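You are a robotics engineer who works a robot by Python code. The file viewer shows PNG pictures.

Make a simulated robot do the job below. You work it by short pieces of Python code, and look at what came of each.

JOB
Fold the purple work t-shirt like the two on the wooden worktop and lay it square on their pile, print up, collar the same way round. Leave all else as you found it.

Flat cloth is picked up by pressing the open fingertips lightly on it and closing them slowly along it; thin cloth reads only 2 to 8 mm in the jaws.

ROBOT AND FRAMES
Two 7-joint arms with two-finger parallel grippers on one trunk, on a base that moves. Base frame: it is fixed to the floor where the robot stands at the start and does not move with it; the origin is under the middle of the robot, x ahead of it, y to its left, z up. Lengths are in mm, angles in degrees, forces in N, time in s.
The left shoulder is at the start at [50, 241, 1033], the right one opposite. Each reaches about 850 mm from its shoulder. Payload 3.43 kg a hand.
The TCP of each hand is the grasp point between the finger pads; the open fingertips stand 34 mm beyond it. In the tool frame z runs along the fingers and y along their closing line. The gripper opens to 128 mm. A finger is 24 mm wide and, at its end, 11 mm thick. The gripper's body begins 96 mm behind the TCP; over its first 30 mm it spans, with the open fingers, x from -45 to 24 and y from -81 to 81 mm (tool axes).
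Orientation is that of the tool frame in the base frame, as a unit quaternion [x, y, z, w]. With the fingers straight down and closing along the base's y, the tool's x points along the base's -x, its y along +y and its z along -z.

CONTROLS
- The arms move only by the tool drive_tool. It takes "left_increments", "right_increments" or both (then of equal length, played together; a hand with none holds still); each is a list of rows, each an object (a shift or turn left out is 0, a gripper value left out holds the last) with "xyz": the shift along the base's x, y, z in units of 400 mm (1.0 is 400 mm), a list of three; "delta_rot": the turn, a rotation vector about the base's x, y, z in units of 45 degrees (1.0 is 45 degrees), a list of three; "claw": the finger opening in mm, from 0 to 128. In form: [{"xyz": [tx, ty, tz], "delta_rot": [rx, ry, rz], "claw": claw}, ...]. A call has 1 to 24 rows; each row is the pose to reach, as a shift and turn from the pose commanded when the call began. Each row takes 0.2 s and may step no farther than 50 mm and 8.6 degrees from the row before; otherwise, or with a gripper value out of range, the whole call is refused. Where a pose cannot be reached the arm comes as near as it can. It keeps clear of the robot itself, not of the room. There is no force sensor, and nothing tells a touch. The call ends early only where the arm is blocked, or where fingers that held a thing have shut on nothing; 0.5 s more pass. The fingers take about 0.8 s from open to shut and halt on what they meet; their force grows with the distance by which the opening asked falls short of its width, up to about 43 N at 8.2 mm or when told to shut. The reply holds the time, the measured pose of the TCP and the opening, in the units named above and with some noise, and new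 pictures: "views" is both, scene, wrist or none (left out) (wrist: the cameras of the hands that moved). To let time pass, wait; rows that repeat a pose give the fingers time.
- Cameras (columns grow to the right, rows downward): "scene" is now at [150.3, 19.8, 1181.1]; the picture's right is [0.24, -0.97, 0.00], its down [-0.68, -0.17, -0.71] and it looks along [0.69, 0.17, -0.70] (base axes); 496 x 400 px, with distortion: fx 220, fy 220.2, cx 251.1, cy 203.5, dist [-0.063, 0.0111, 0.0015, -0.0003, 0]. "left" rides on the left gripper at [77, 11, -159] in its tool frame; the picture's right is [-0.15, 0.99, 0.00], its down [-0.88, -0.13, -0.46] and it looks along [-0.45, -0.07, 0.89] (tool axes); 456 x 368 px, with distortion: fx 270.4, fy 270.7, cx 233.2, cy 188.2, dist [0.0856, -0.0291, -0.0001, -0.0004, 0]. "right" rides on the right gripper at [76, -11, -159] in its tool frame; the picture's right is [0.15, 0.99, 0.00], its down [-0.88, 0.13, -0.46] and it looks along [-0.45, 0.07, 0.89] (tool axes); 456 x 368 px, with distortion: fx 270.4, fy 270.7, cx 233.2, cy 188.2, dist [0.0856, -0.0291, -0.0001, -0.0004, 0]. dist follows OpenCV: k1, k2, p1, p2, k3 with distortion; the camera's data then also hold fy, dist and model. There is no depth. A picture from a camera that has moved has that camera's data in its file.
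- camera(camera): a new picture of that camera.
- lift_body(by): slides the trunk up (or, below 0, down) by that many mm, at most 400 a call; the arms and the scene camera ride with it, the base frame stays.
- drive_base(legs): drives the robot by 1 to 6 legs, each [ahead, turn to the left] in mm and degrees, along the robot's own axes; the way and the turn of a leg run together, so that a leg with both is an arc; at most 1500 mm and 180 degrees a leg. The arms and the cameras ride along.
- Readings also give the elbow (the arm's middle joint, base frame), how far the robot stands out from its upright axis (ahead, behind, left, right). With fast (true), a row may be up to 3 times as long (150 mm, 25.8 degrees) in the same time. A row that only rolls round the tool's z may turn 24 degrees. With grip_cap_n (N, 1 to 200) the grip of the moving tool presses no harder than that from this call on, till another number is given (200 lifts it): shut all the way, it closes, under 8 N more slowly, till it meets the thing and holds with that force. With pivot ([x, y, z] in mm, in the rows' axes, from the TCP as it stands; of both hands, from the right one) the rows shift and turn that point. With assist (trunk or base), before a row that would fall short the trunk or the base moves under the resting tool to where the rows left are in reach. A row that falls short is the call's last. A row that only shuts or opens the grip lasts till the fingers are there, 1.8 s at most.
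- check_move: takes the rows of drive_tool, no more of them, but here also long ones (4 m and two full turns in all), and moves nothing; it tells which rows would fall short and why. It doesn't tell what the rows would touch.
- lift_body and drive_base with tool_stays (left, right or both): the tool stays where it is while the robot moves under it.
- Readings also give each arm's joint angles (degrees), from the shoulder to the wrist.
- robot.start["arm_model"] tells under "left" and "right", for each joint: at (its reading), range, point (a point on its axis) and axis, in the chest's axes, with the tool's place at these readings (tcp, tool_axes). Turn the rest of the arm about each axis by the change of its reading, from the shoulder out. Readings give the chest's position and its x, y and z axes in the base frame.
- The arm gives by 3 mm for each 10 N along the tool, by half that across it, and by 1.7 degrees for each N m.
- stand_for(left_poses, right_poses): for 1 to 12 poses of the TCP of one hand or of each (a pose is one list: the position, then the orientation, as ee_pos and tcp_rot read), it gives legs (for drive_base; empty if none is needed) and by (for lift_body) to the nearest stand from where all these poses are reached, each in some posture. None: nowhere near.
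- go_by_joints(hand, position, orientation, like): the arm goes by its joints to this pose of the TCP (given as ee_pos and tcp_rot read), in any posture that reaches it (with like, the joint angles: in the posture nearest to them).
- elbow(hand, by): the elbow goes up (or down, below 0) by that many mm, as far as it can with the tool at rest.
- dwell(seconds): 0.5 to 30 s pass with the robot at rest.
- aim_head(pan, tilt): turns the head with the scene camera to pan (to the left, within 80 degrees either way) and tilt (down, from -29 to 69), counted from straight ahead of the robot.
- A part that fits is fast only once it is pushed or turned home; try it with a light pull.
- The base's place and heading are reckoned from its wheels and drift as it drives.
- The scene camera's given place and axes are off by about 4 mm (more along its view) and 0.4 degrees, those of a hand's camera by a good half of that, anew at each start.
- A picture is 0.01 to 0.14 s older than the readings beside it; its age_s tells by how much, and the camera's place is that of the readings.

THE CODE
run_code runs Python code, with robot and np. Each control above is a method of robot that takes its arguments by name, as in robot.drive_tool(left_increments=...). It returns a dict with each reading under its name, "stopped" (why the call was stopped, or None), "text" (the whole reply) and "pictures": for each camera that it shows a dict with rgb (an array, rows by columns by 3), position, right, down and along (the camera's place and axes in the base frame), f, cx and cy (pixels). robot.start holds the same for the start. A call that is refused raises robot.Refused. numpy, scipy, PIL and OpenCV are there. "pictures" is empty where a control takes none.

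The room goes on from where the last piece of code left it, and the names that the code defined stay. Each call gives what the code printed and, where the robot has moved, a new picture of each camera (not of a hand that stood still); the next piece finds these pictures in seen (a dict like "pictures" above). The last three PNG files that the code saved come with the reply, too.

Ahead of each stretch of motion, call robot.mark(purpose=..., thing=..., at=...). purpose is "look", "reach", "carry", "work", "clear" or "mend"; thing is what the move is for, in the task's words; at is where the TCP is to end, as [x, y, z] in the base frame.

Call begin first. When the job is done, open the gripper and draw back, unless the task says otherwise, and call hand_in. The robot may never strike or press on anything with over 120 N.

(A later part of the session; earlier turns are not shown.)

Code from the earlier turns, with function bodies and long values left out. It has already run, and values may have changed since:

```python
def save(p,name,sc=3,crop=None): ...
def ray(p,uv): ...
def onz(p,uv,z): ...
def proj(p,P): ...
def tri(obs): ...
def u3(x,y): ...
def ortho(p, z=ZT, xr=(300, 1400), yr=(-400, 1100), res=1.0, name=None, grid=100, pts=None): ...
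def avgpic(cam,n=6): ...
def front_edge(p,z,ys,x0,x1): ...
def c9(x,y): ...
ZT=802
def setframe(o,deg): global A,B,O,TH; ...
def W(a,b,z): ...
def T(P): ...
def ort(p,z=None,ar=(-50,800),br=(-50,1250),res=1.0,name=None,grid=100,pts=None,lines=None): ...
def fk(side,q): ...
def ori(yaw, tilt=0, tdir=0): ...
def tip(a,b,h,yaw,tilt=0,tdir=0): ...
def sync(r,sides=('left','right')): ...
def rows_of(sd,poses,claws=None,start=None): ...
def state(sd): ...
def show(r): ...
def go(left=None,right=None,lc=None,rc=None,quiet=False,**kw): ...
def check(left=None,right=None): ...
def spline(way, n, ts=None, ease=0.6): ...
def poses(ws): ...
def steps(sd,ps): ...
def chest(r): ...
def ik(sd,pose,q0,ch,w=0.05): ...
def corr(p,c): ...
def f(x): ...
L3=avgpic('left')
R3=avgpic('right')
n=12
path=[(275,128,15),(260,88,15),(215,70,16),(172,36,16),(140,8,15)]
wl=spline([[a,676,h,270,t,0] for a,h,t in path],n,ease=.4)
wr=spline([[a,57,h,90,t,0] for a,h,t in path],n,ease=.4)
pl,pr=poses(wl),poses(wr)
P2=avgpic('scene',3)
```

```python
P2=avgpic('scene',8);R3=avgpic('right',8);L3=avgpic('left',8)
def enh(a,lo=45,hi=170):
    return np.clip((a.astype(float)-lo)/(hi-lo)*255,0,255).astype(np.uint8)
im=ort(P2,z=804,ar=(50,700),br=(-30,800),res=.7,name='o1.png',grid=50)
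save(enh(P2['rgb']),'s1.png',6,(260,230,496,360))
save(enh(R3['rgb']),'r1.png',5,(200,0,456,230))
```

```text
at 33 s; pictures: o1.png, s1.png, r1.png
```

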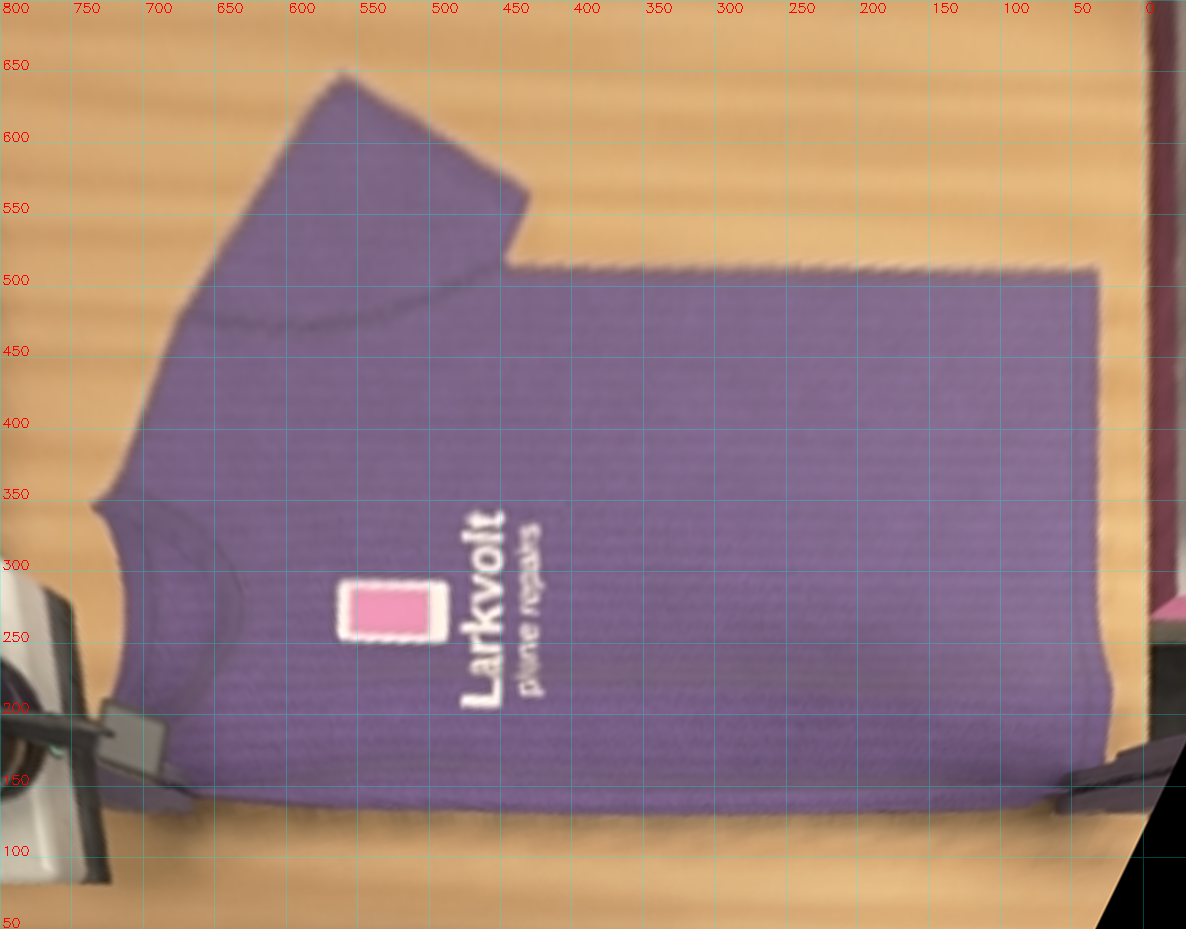

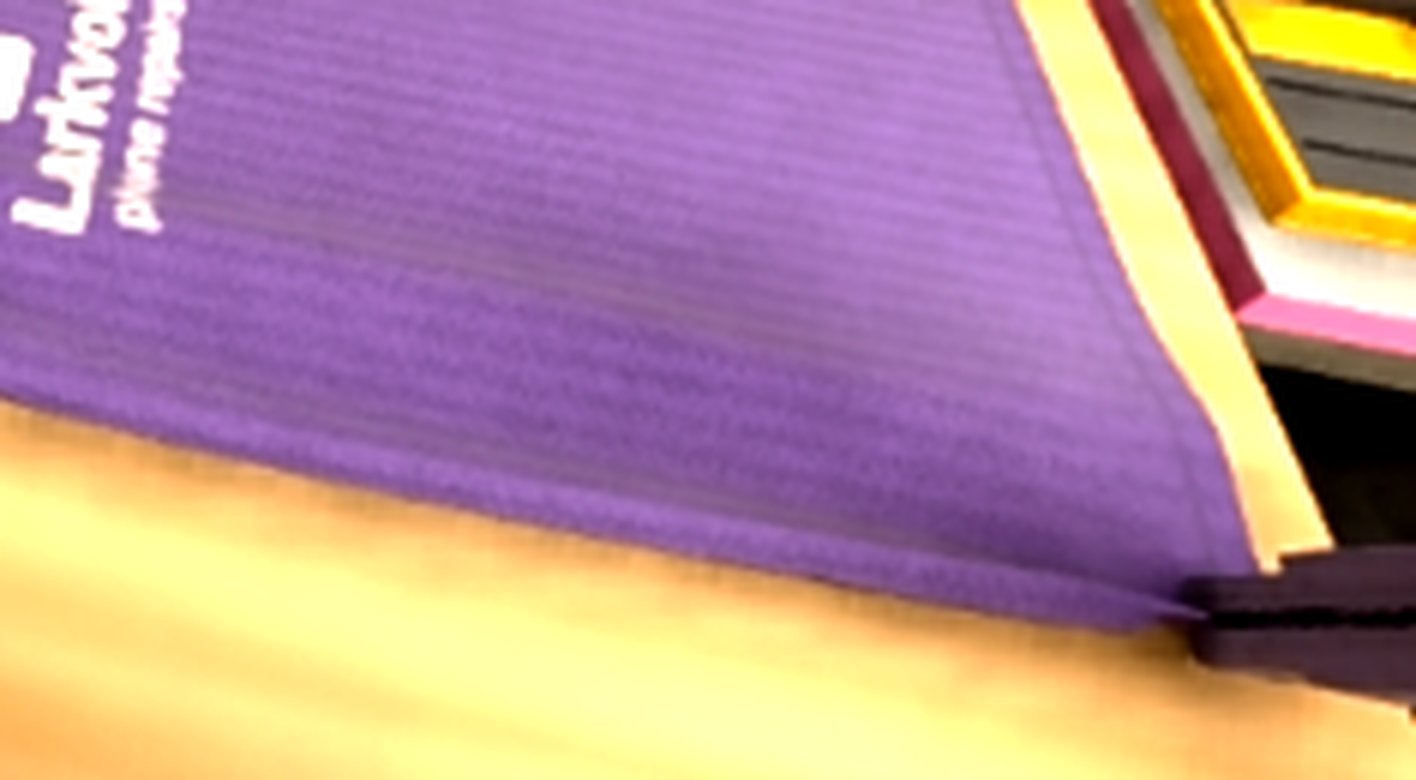

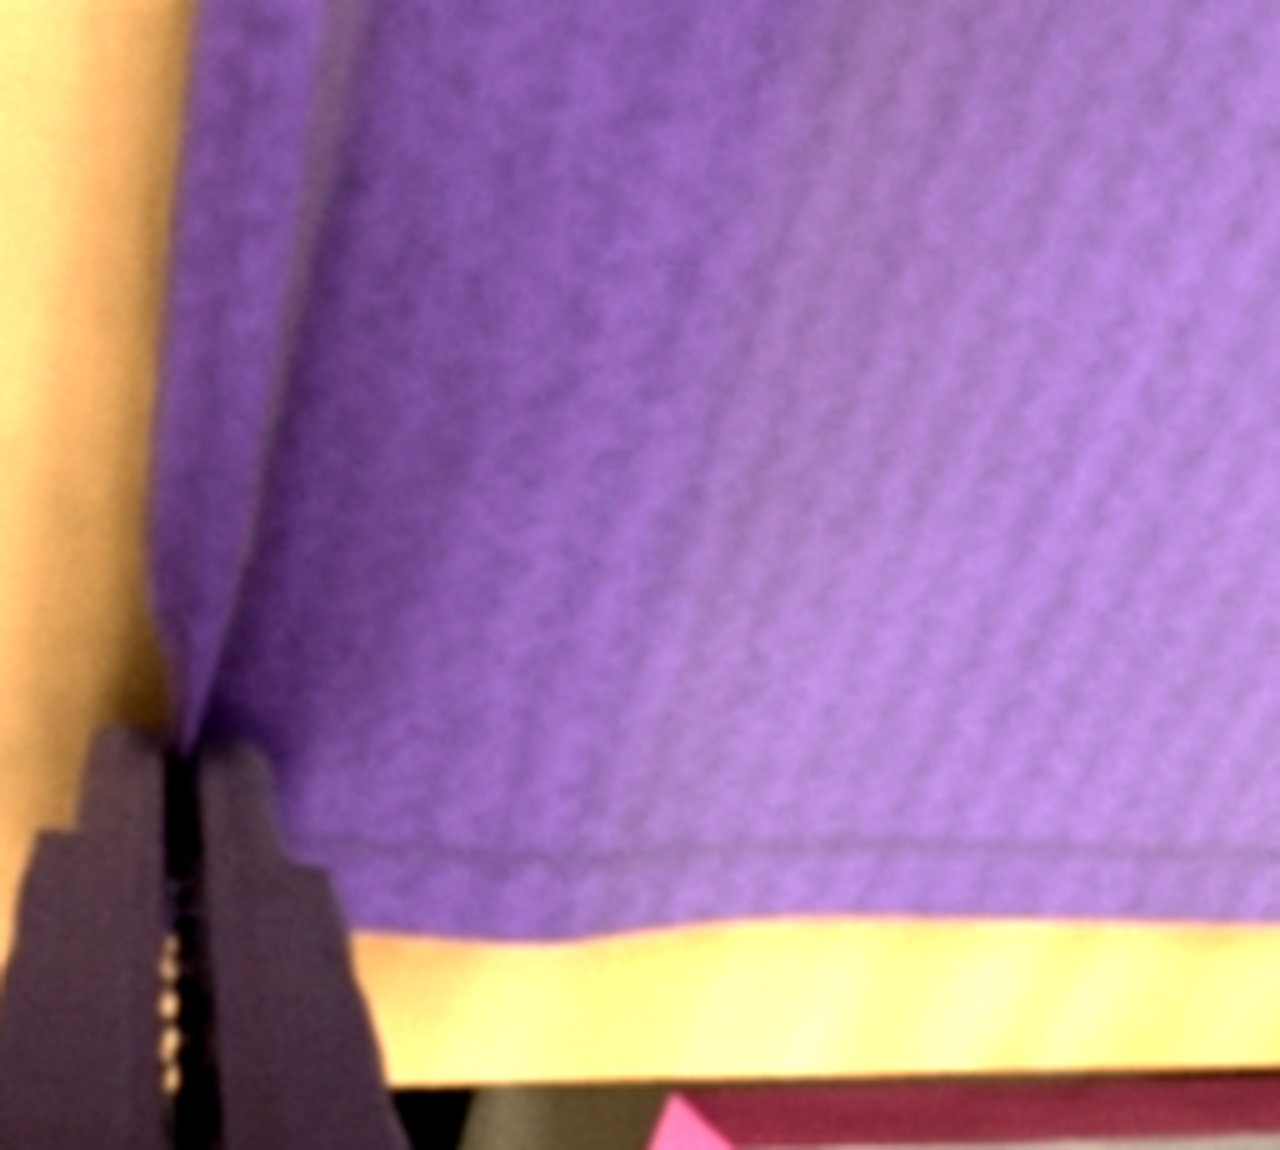

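```python
n=14
path=[(140,8,15),(145,45,13),(138,66,11),(114,48,7),(96,9,4)]
wl=spline([[a,676,h,270,t,0] for a,h,t in path],n,ease=.4)
wr=spline([[a,57,h,90,t,0] for a,h,t in path],n,ease=.4)
pl,pr=poses(wl),poses(wr);print(steps('left',pl),steps('right',pr))
c=robot.check_move(left_increments=rows_of('left',pl),right_increments=rows_of('right',pr));print(c['text'])
if 'every row' in c['text']:
    robot.mark(purpose="mend",thing="purple work t-shirt, smooth out the tucked near side",at=pl[-1][0].round().tolist())
    r=go(pl,pr)
    P2=avgpic('scene',5);R3=avgpic('right',5)
    im=ort(P2,z=804,ar=(20,700),br=(-30,800),res=.7,name='o1.png',grid=50)
    save(P2,'s1.png',3)
    save(enh(R3['rgb']),'r1.png',4,(200,0,456,230))
```

```text
(np.float64(12.923027947300106), np.float64(1.7034206294374286)) (np.float64(12.923027947300106), np.float64(1.7034206294374286))
every row is in reach
t 36.2 stopped None chest z 1133.4
left tip [ 95.9 674.9   9.5] cmd [ 96. 676.   9.] rot err 0.2 grip 4.6 q [107.3, 68.6, -122.3, 140.0, -102.4, 73.5, -17.9] elbow [ -37.  942. 1162.]
right tip [96.  56.3  9.9] cmd [96. 57.  9.] rot err 0.0 grip 3.2 q [106.6, 90.8, -118.5, 133.6, -101.2, 78.6, -46.4] elbow [-153. -132. 1128.]
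at 37 s; pictures: scene, right, left, o1.png, s1.png, r1.png
```

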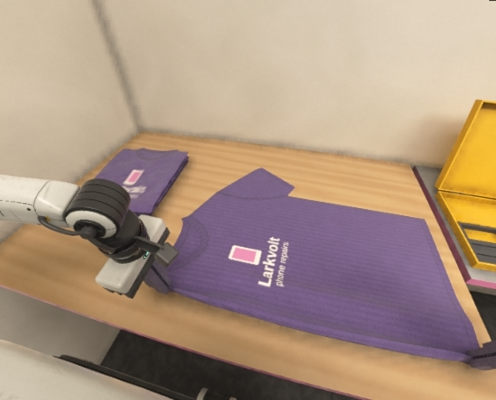

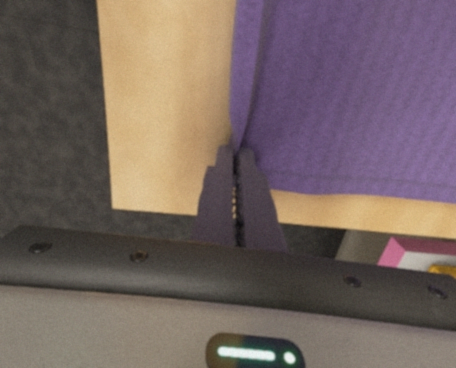

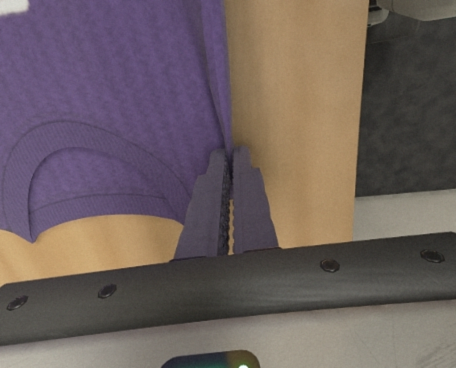

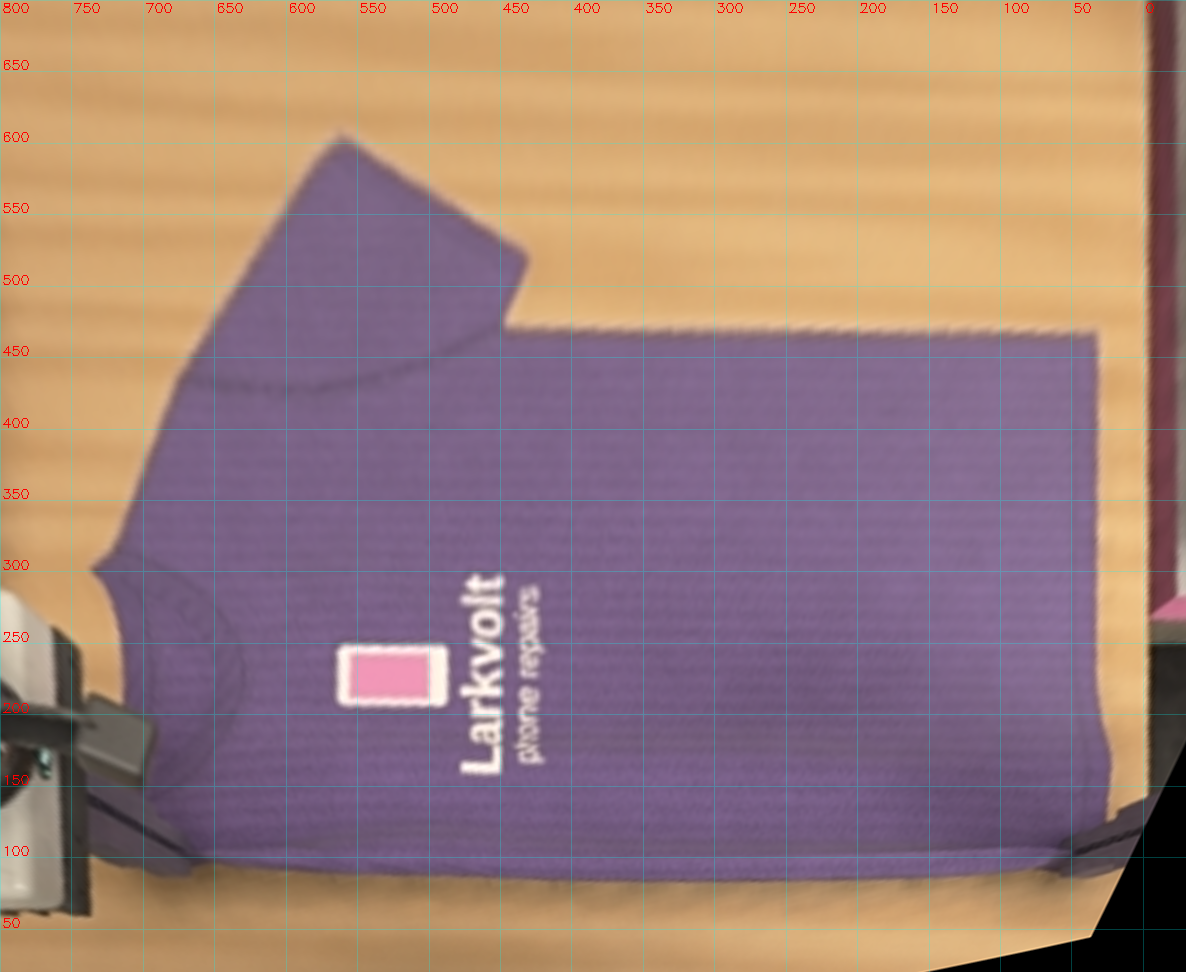

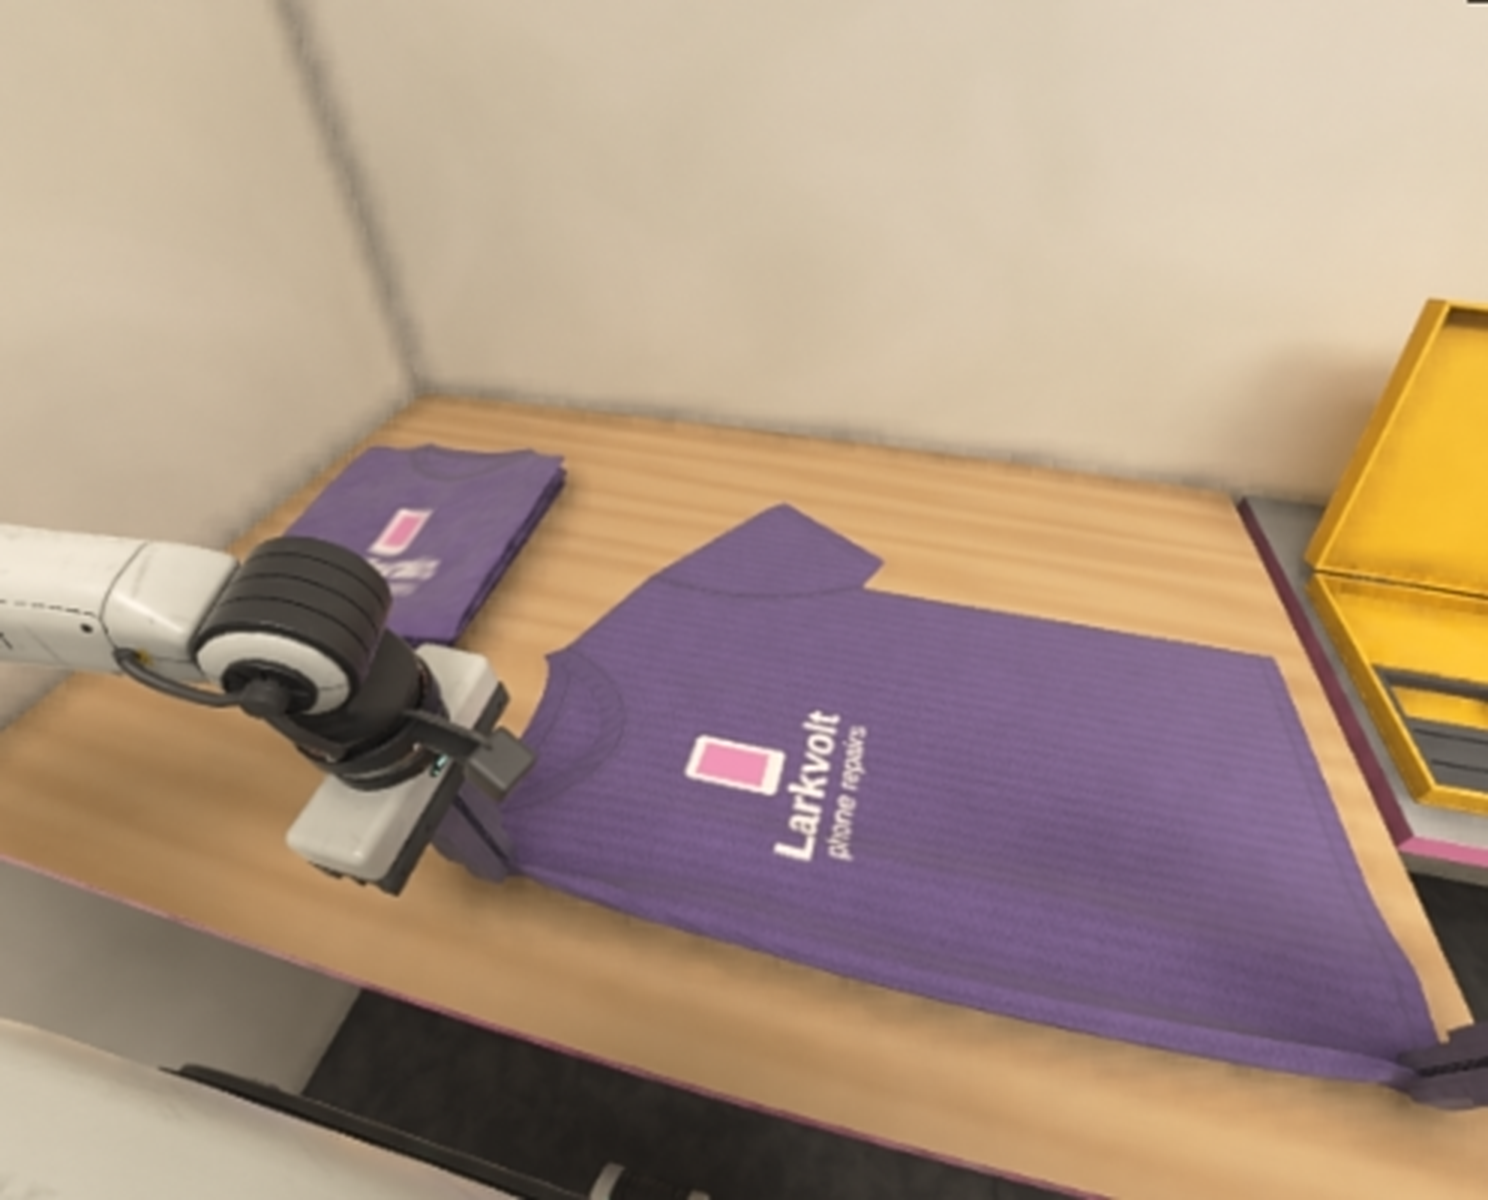

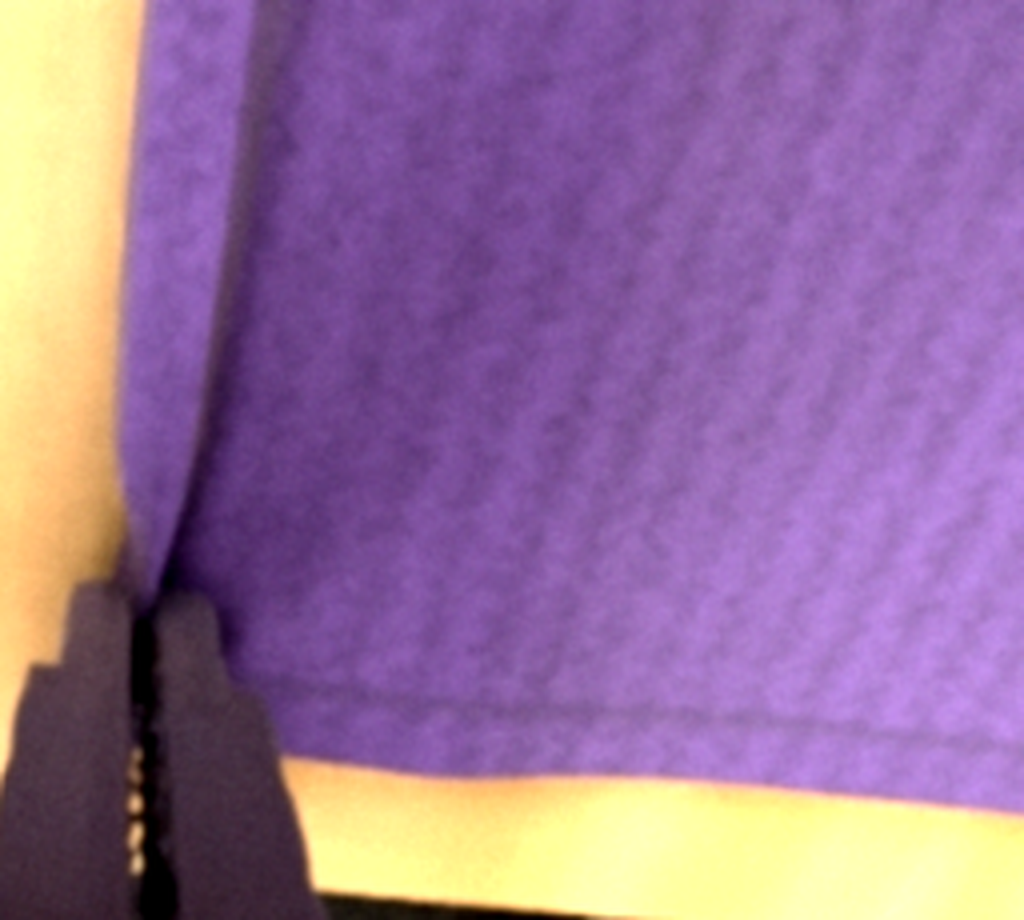

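```python
n=9
path=[(96,9,4),(135,55,8),(205,108,15)]
wl=spline([[a,676,h,270,t,0] for a,h,t in path],n,ease=.5)
wr=spline([[a,57,h,90,t,0] for a,h,t in path],n,ease=.5)
pl,pr=poses(wl),poses(wr);print(steps('left',pl),steps('right',pr))
r=go(pl,pr)
P2=avgpic('scene',5);R3=avgpic('right',5)
save(P2,'s1.png',3)
save(P2,'s2.png',5,(230,220,496,380))
save(R3,'r1.png',2.5)
```

```text
(np.float64(20.07580134906264), np.float64(1.5842336441190548)) (np.float64(20.075801349062644), np.float64(1.584233644119053))
t 39.0 stopped None chest z 1133.4
left tip [204.8 675.3 108.2] cmd [205. 676. 108.] rot err 0.1 grip 4.6 q [117.1, 63.8, -112.5, 128.3, -93.0, 77.7, -25.9] elbow [ -22.  929. 1196.]
right tip [205.1  56.5 107.8] cmd [205.  57. 108.] rot err 0.2 grip 3.2 q [118.3, 80.6, -113.0, 122.8, -93.5, 80.6, -48.4] elbow [-104. -125. 1159.]
at 40 s; pictures: scene, right, left, s1.png, s2.png, r1.png
```

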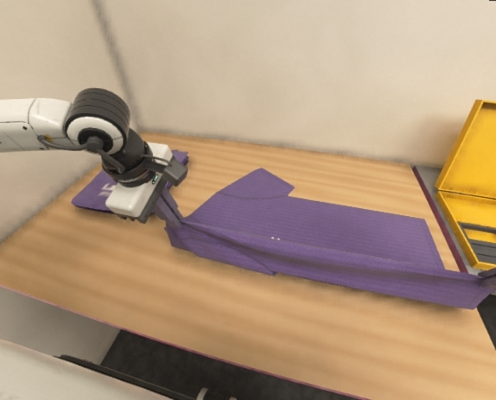

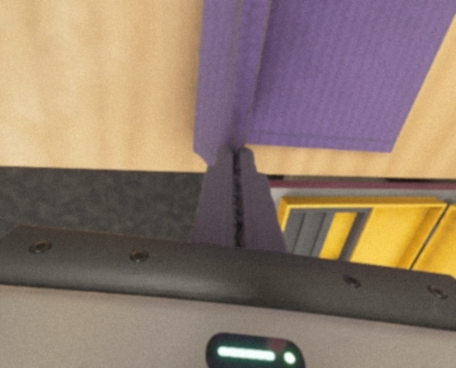

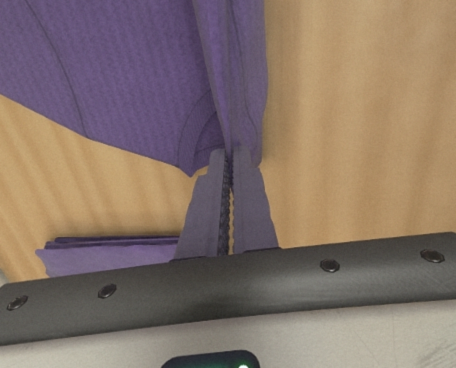

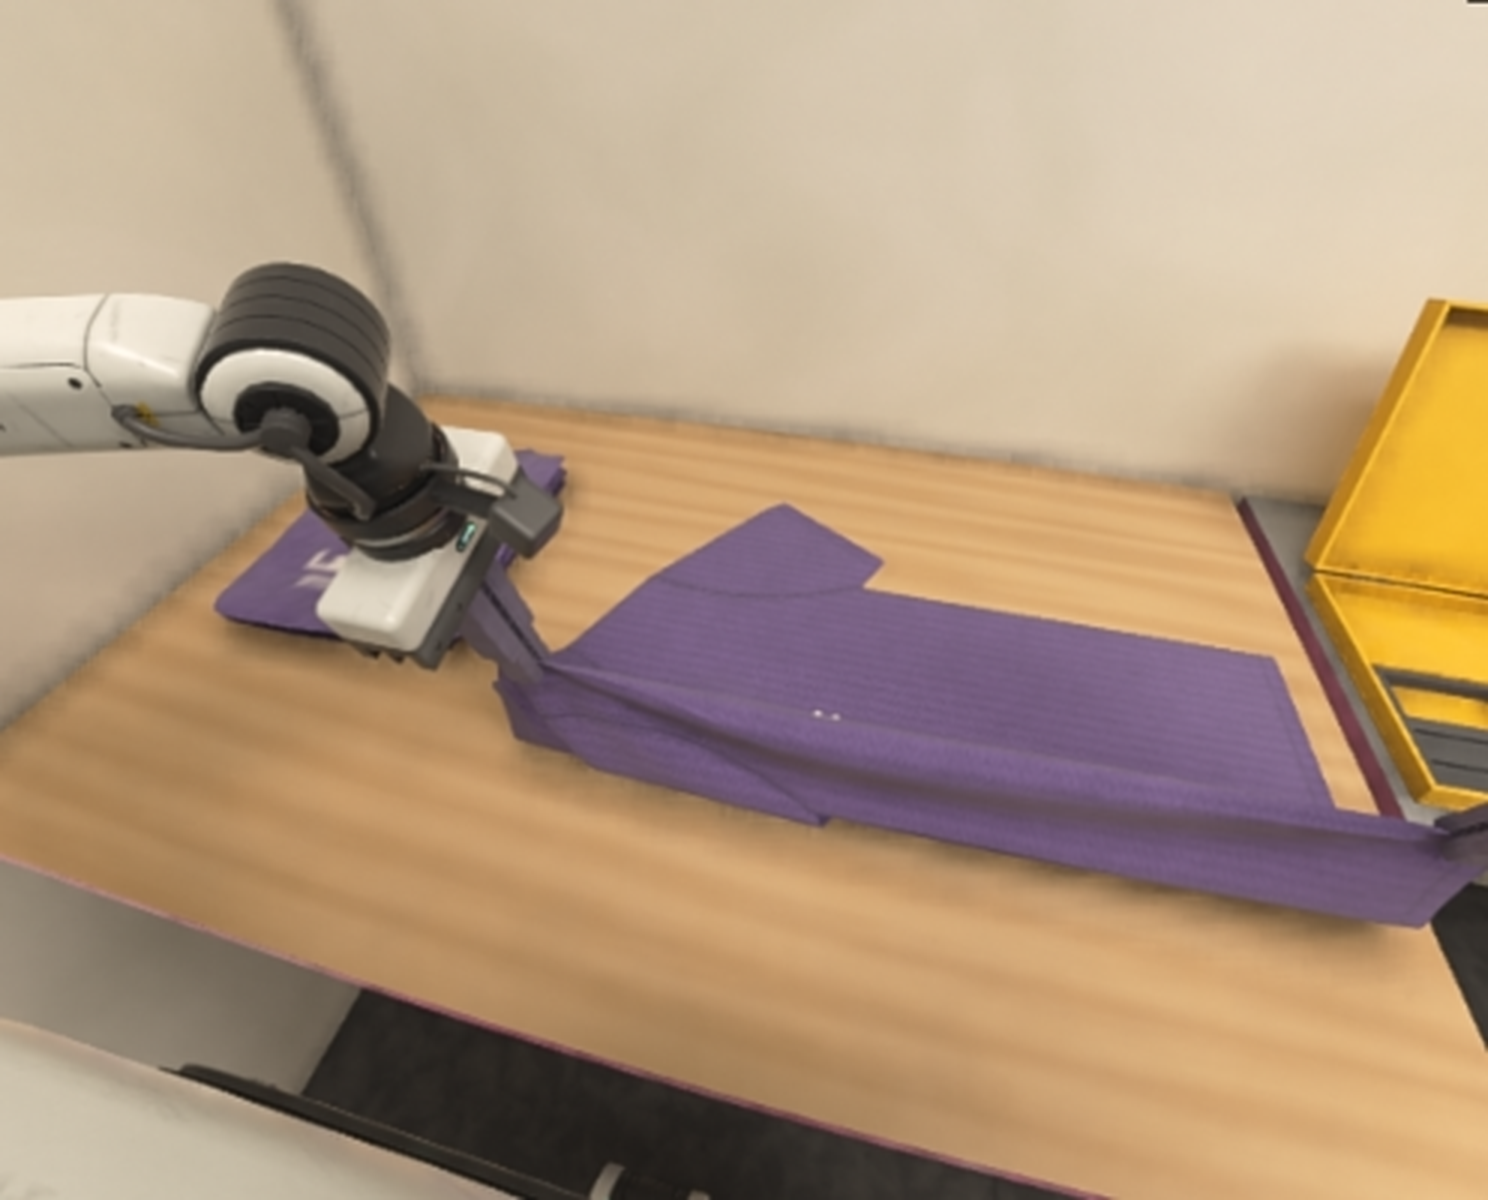

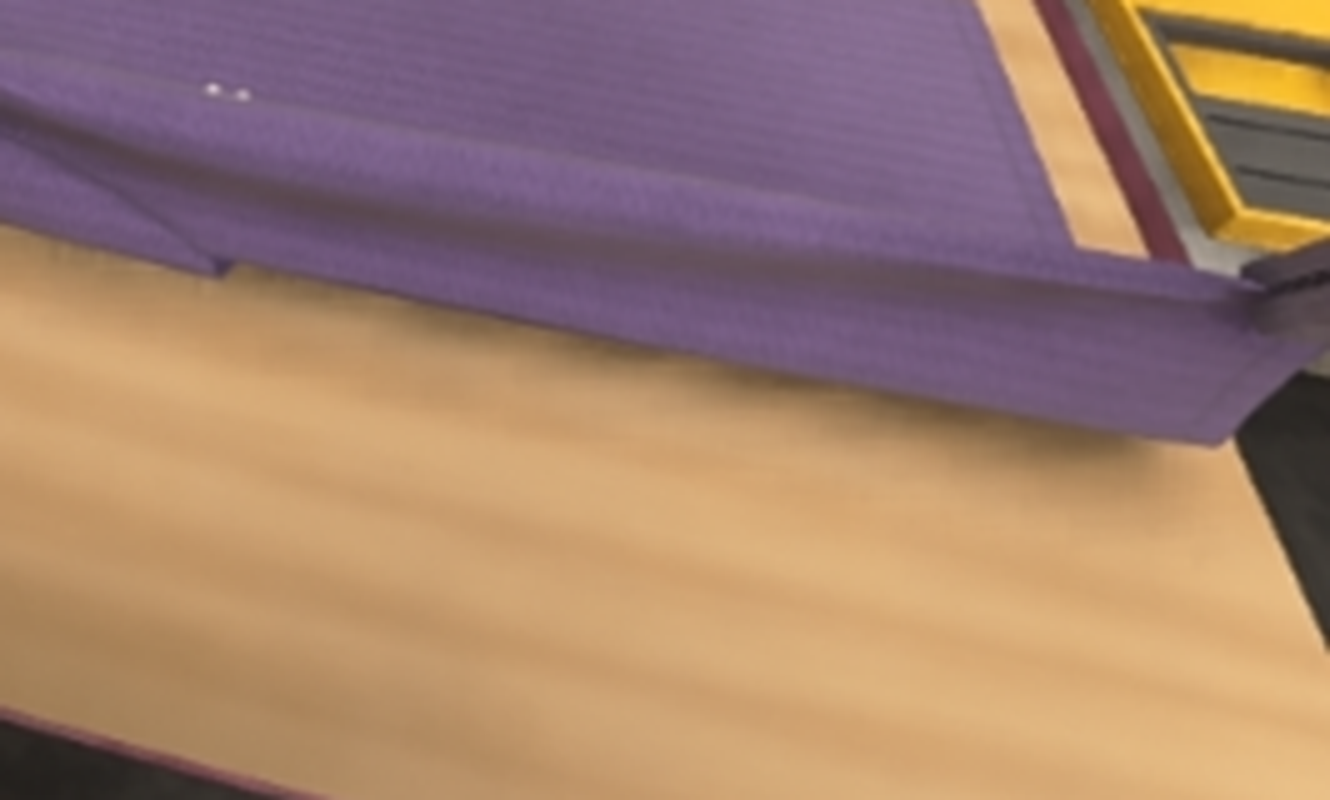

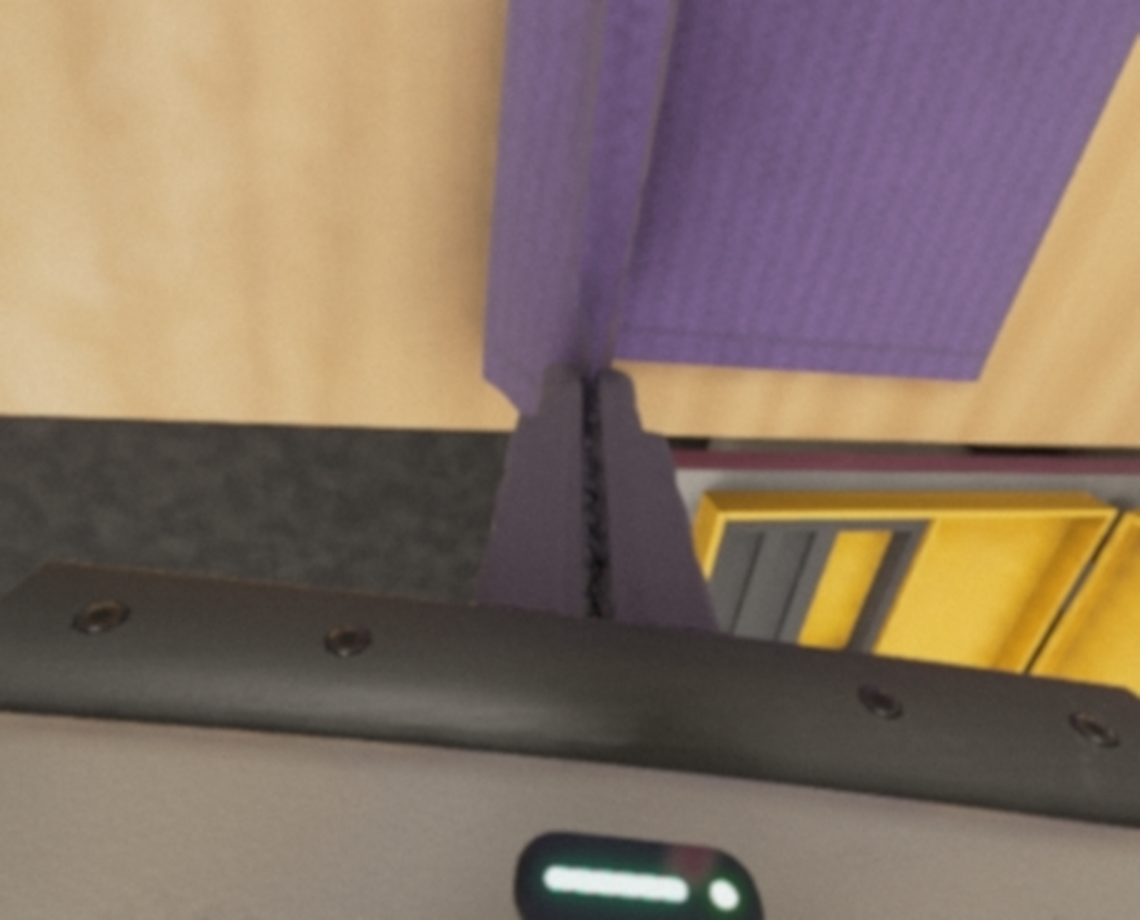

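```python
X,e=tri([(P2,(230+1222.5/5-.5,220+447.5/5-.5)),(R3,(484.5/2.5-.5,376.5/2.5-.5))]);print(T(X)-[0,0,ZT],e)
# flap edge as a line: intersect the planes seen by both cameras
def plane(p,uvs):
    d=ray(p,uvs);n=np.cross(d[0],d[1]);n/=np.linalg.norm(n);return n,n@p['position']
n2,d2=plane(R3,[(484.5/2.5-.5,376.5/2.5-.5),(508/2.5,0)])
for uv in [(1222,447),(1000,412),(800,374),(600,337),(400,296),(260,266)]:
    d=ray(P2,(230+uv[0]/5-.4,220+uv[1]/5-.4))[0];t=(d2-n2@P2['position'])/(n2@d);print((T(P2['position']+t*d)-[0,0,ZT]).round(1))
```

```text
[[182.57603     39.31975675  41.2       ]] [array([-0.5, -0.4]), array([-0.9,  0.6])]
[[184.1  35.   37.1]]
[[184.1 118.1  30.5]]
[[182.8 199.9  31.9]]
[[181.9 282.3  31.3]]
[[180.4 367.7  34.2]]
[[179.1 428.8  37.1]]
at 40 s; pictures: none, as the robot has not moved
```

```python
n=20
path=[(205,108,15),(180,81,17),(165,74,17),(145,72,15),(122,68,12),(102,58,8),(82,38,3),(68,9,-1)]
wl=spline([[a,676,h,270,t,0] for a,h,t in path],n,ease=.3)
wr=spline([[a,57,h,90,t,0] for a,h,t in path],n,ease=.3)
pl,pr=poses(wl),poses(wr);print(steps('left',pl),steps('right',pr))
c=robot.check_move(left_increments=rows_of('left',pl),right_increments=rows_of('right',pr));print(c['text'])
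print(wl[:,[0,2,4]].round())
```

```text
(np.float64(9.80064644153584), np.float64(1.879033584767513)) (np.float64(9.800646441535843), np.float64(1.8790335847675126))
every row is in reach
[[201. 102.  16.]
 [197.  96.  16.]
 [191.  90.  17.]
 [185.  85.  17.]
 [178.  80.  17.]
 [169.  75.  17.]
 [160.  73.  17.]
 [150.  72.  16.]
 [139.  71.  14.]
 [129.  70.  13.]
 [119.  67.  11.]
 [109.  62.  10.]
 [101.  57.   8.]
 [ 93.  51.   6.]
 [ 86.  44.   4.]
 [ 81.  36.   3.]
 [ 77.  29.   2.]
 [ 73.  22.   1.]
 [ 70.  16.  -0.]
 [ 68.   9.  -1.]]
at 40 s; pictures: scene
```

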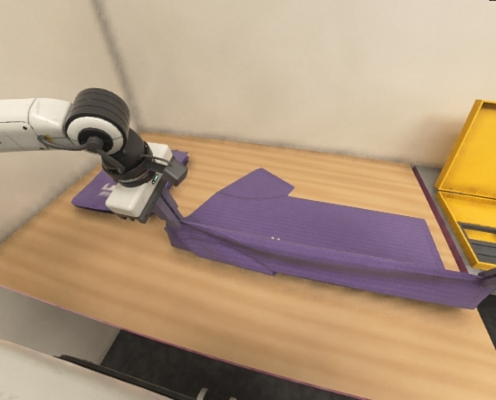

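```python
r=go(pl[:10],pr[:10])
P2=avgpic('scene',5);R3=avgpic('right',5)
save(P2,'s2.png',5,(230,240,496,400))
save(R3,'r1.png',2.5)
```

```text
t 41.9 stopped None chest z 1133.7
left tip [127.9 675.6  70.2] cmd [128.7 676.   69.5] rot err 0.1 grip 4.6 q [115.2, 71.5, -116.6, 143.0, -99.8, 78.0, -18.0] elbow [ -54.  949. 1175.]
right tip [127.8  56.3  69.8] cmd [128.7  57.   69.5] rot err 0.3 grip 3.2 q [113.9, 93.9, -112.9, 136.5, -99.2, 82.1, -47.2] elbow [-167. -132. 1125.]
at 42 s; pictures: scene, right, left, s2.png, r1.png
```

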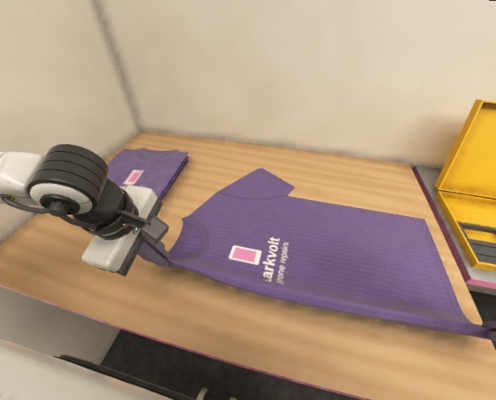

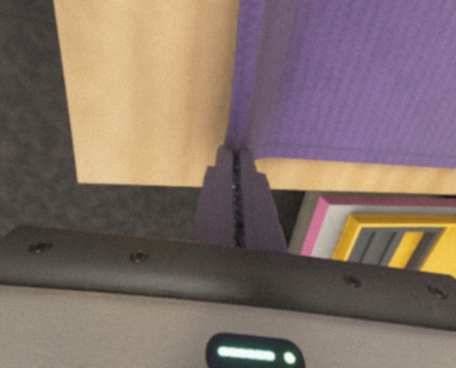

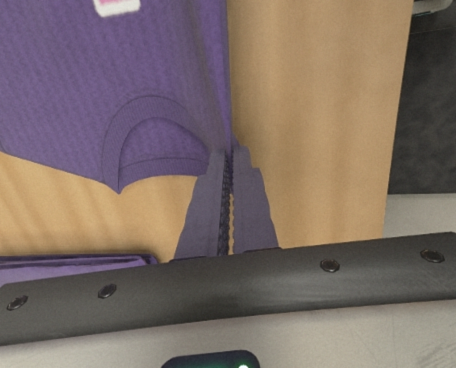

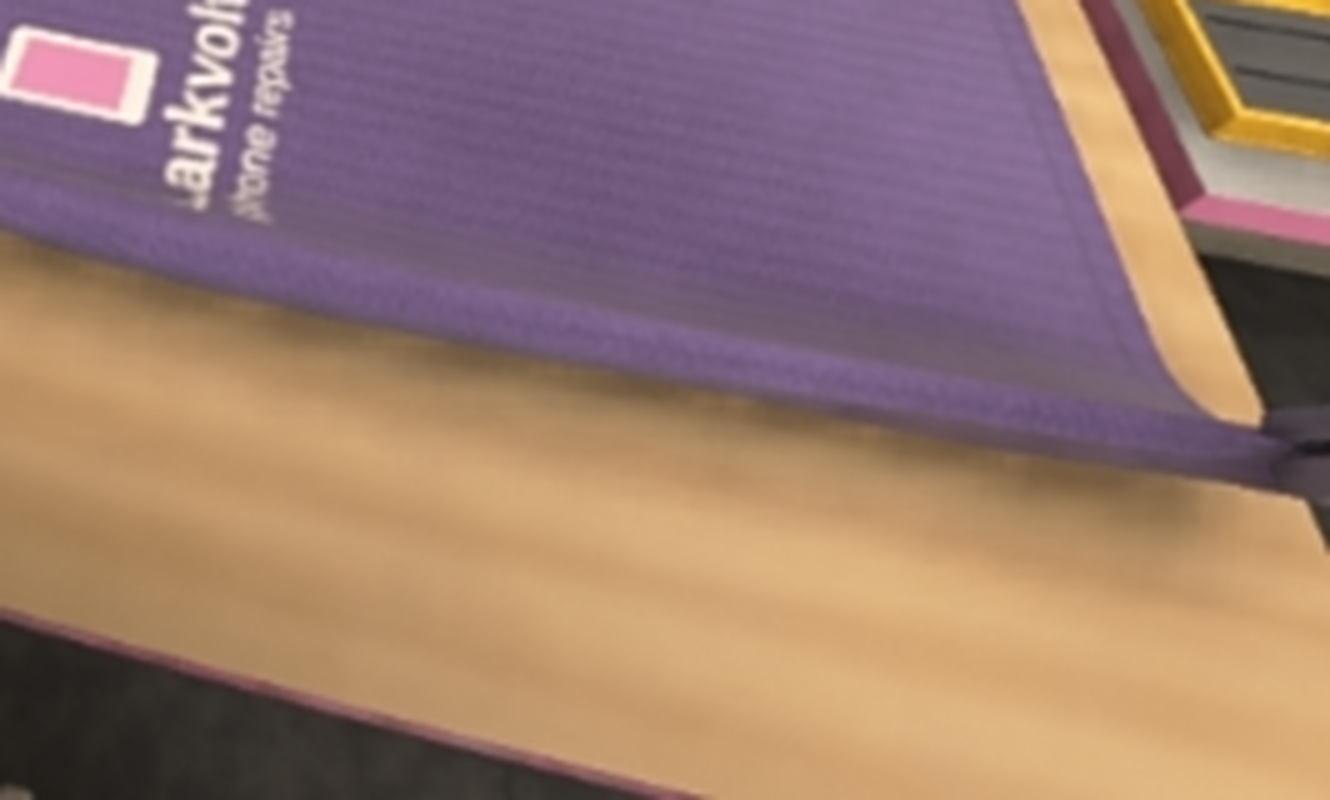

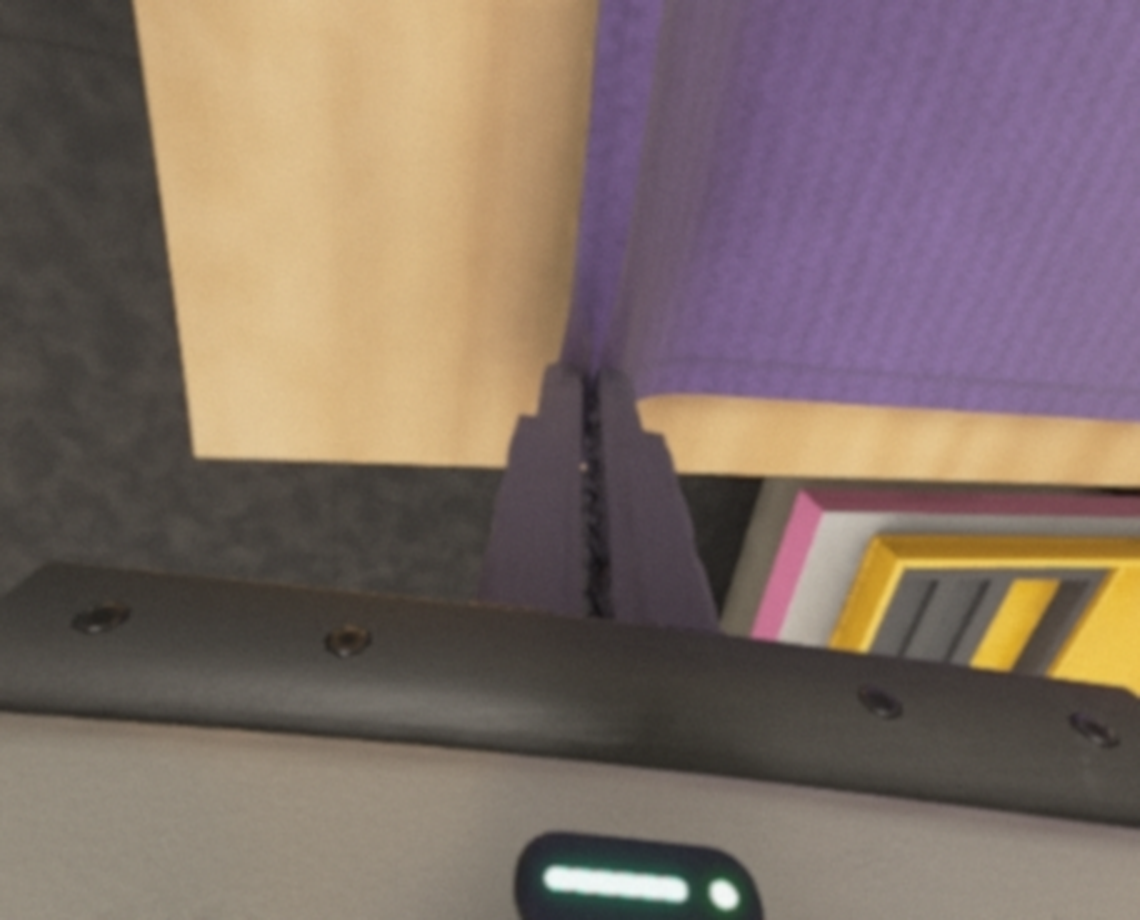

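```python
r=go(pl[10:],pr[10:])
P2=avgpic('scene',5);R3=avgpic('right',5)
im=ort(P2,z=804,ar=(0,680),br=(-30,800),res=.7,name='o1.png',grid=50)
save(P2,'s1.png',3)
```

```text
t 44.8 stopped None chest z 1134.9
left tip [ 68.1 675.8   9.2] cmd [ 68. 676.   9.] rot err 0.1 grip 4.6 q [107.0, 69.1, -122.2, 140.6, -97.9, 75.4, -18.9] elbow [ -38.  944. 1162.]
right tip [68.2 56.6 10.1] cmd [68. 57.  9.] rot err 0.2 grip 3.2 q [105.4, 91.8, -117.5, 134.3, -98.0, 82.2, -47.3] elbow [-158. -132. 1128.]
at 45 s; pictures: scene, right, left, o1.png, s1.png
```

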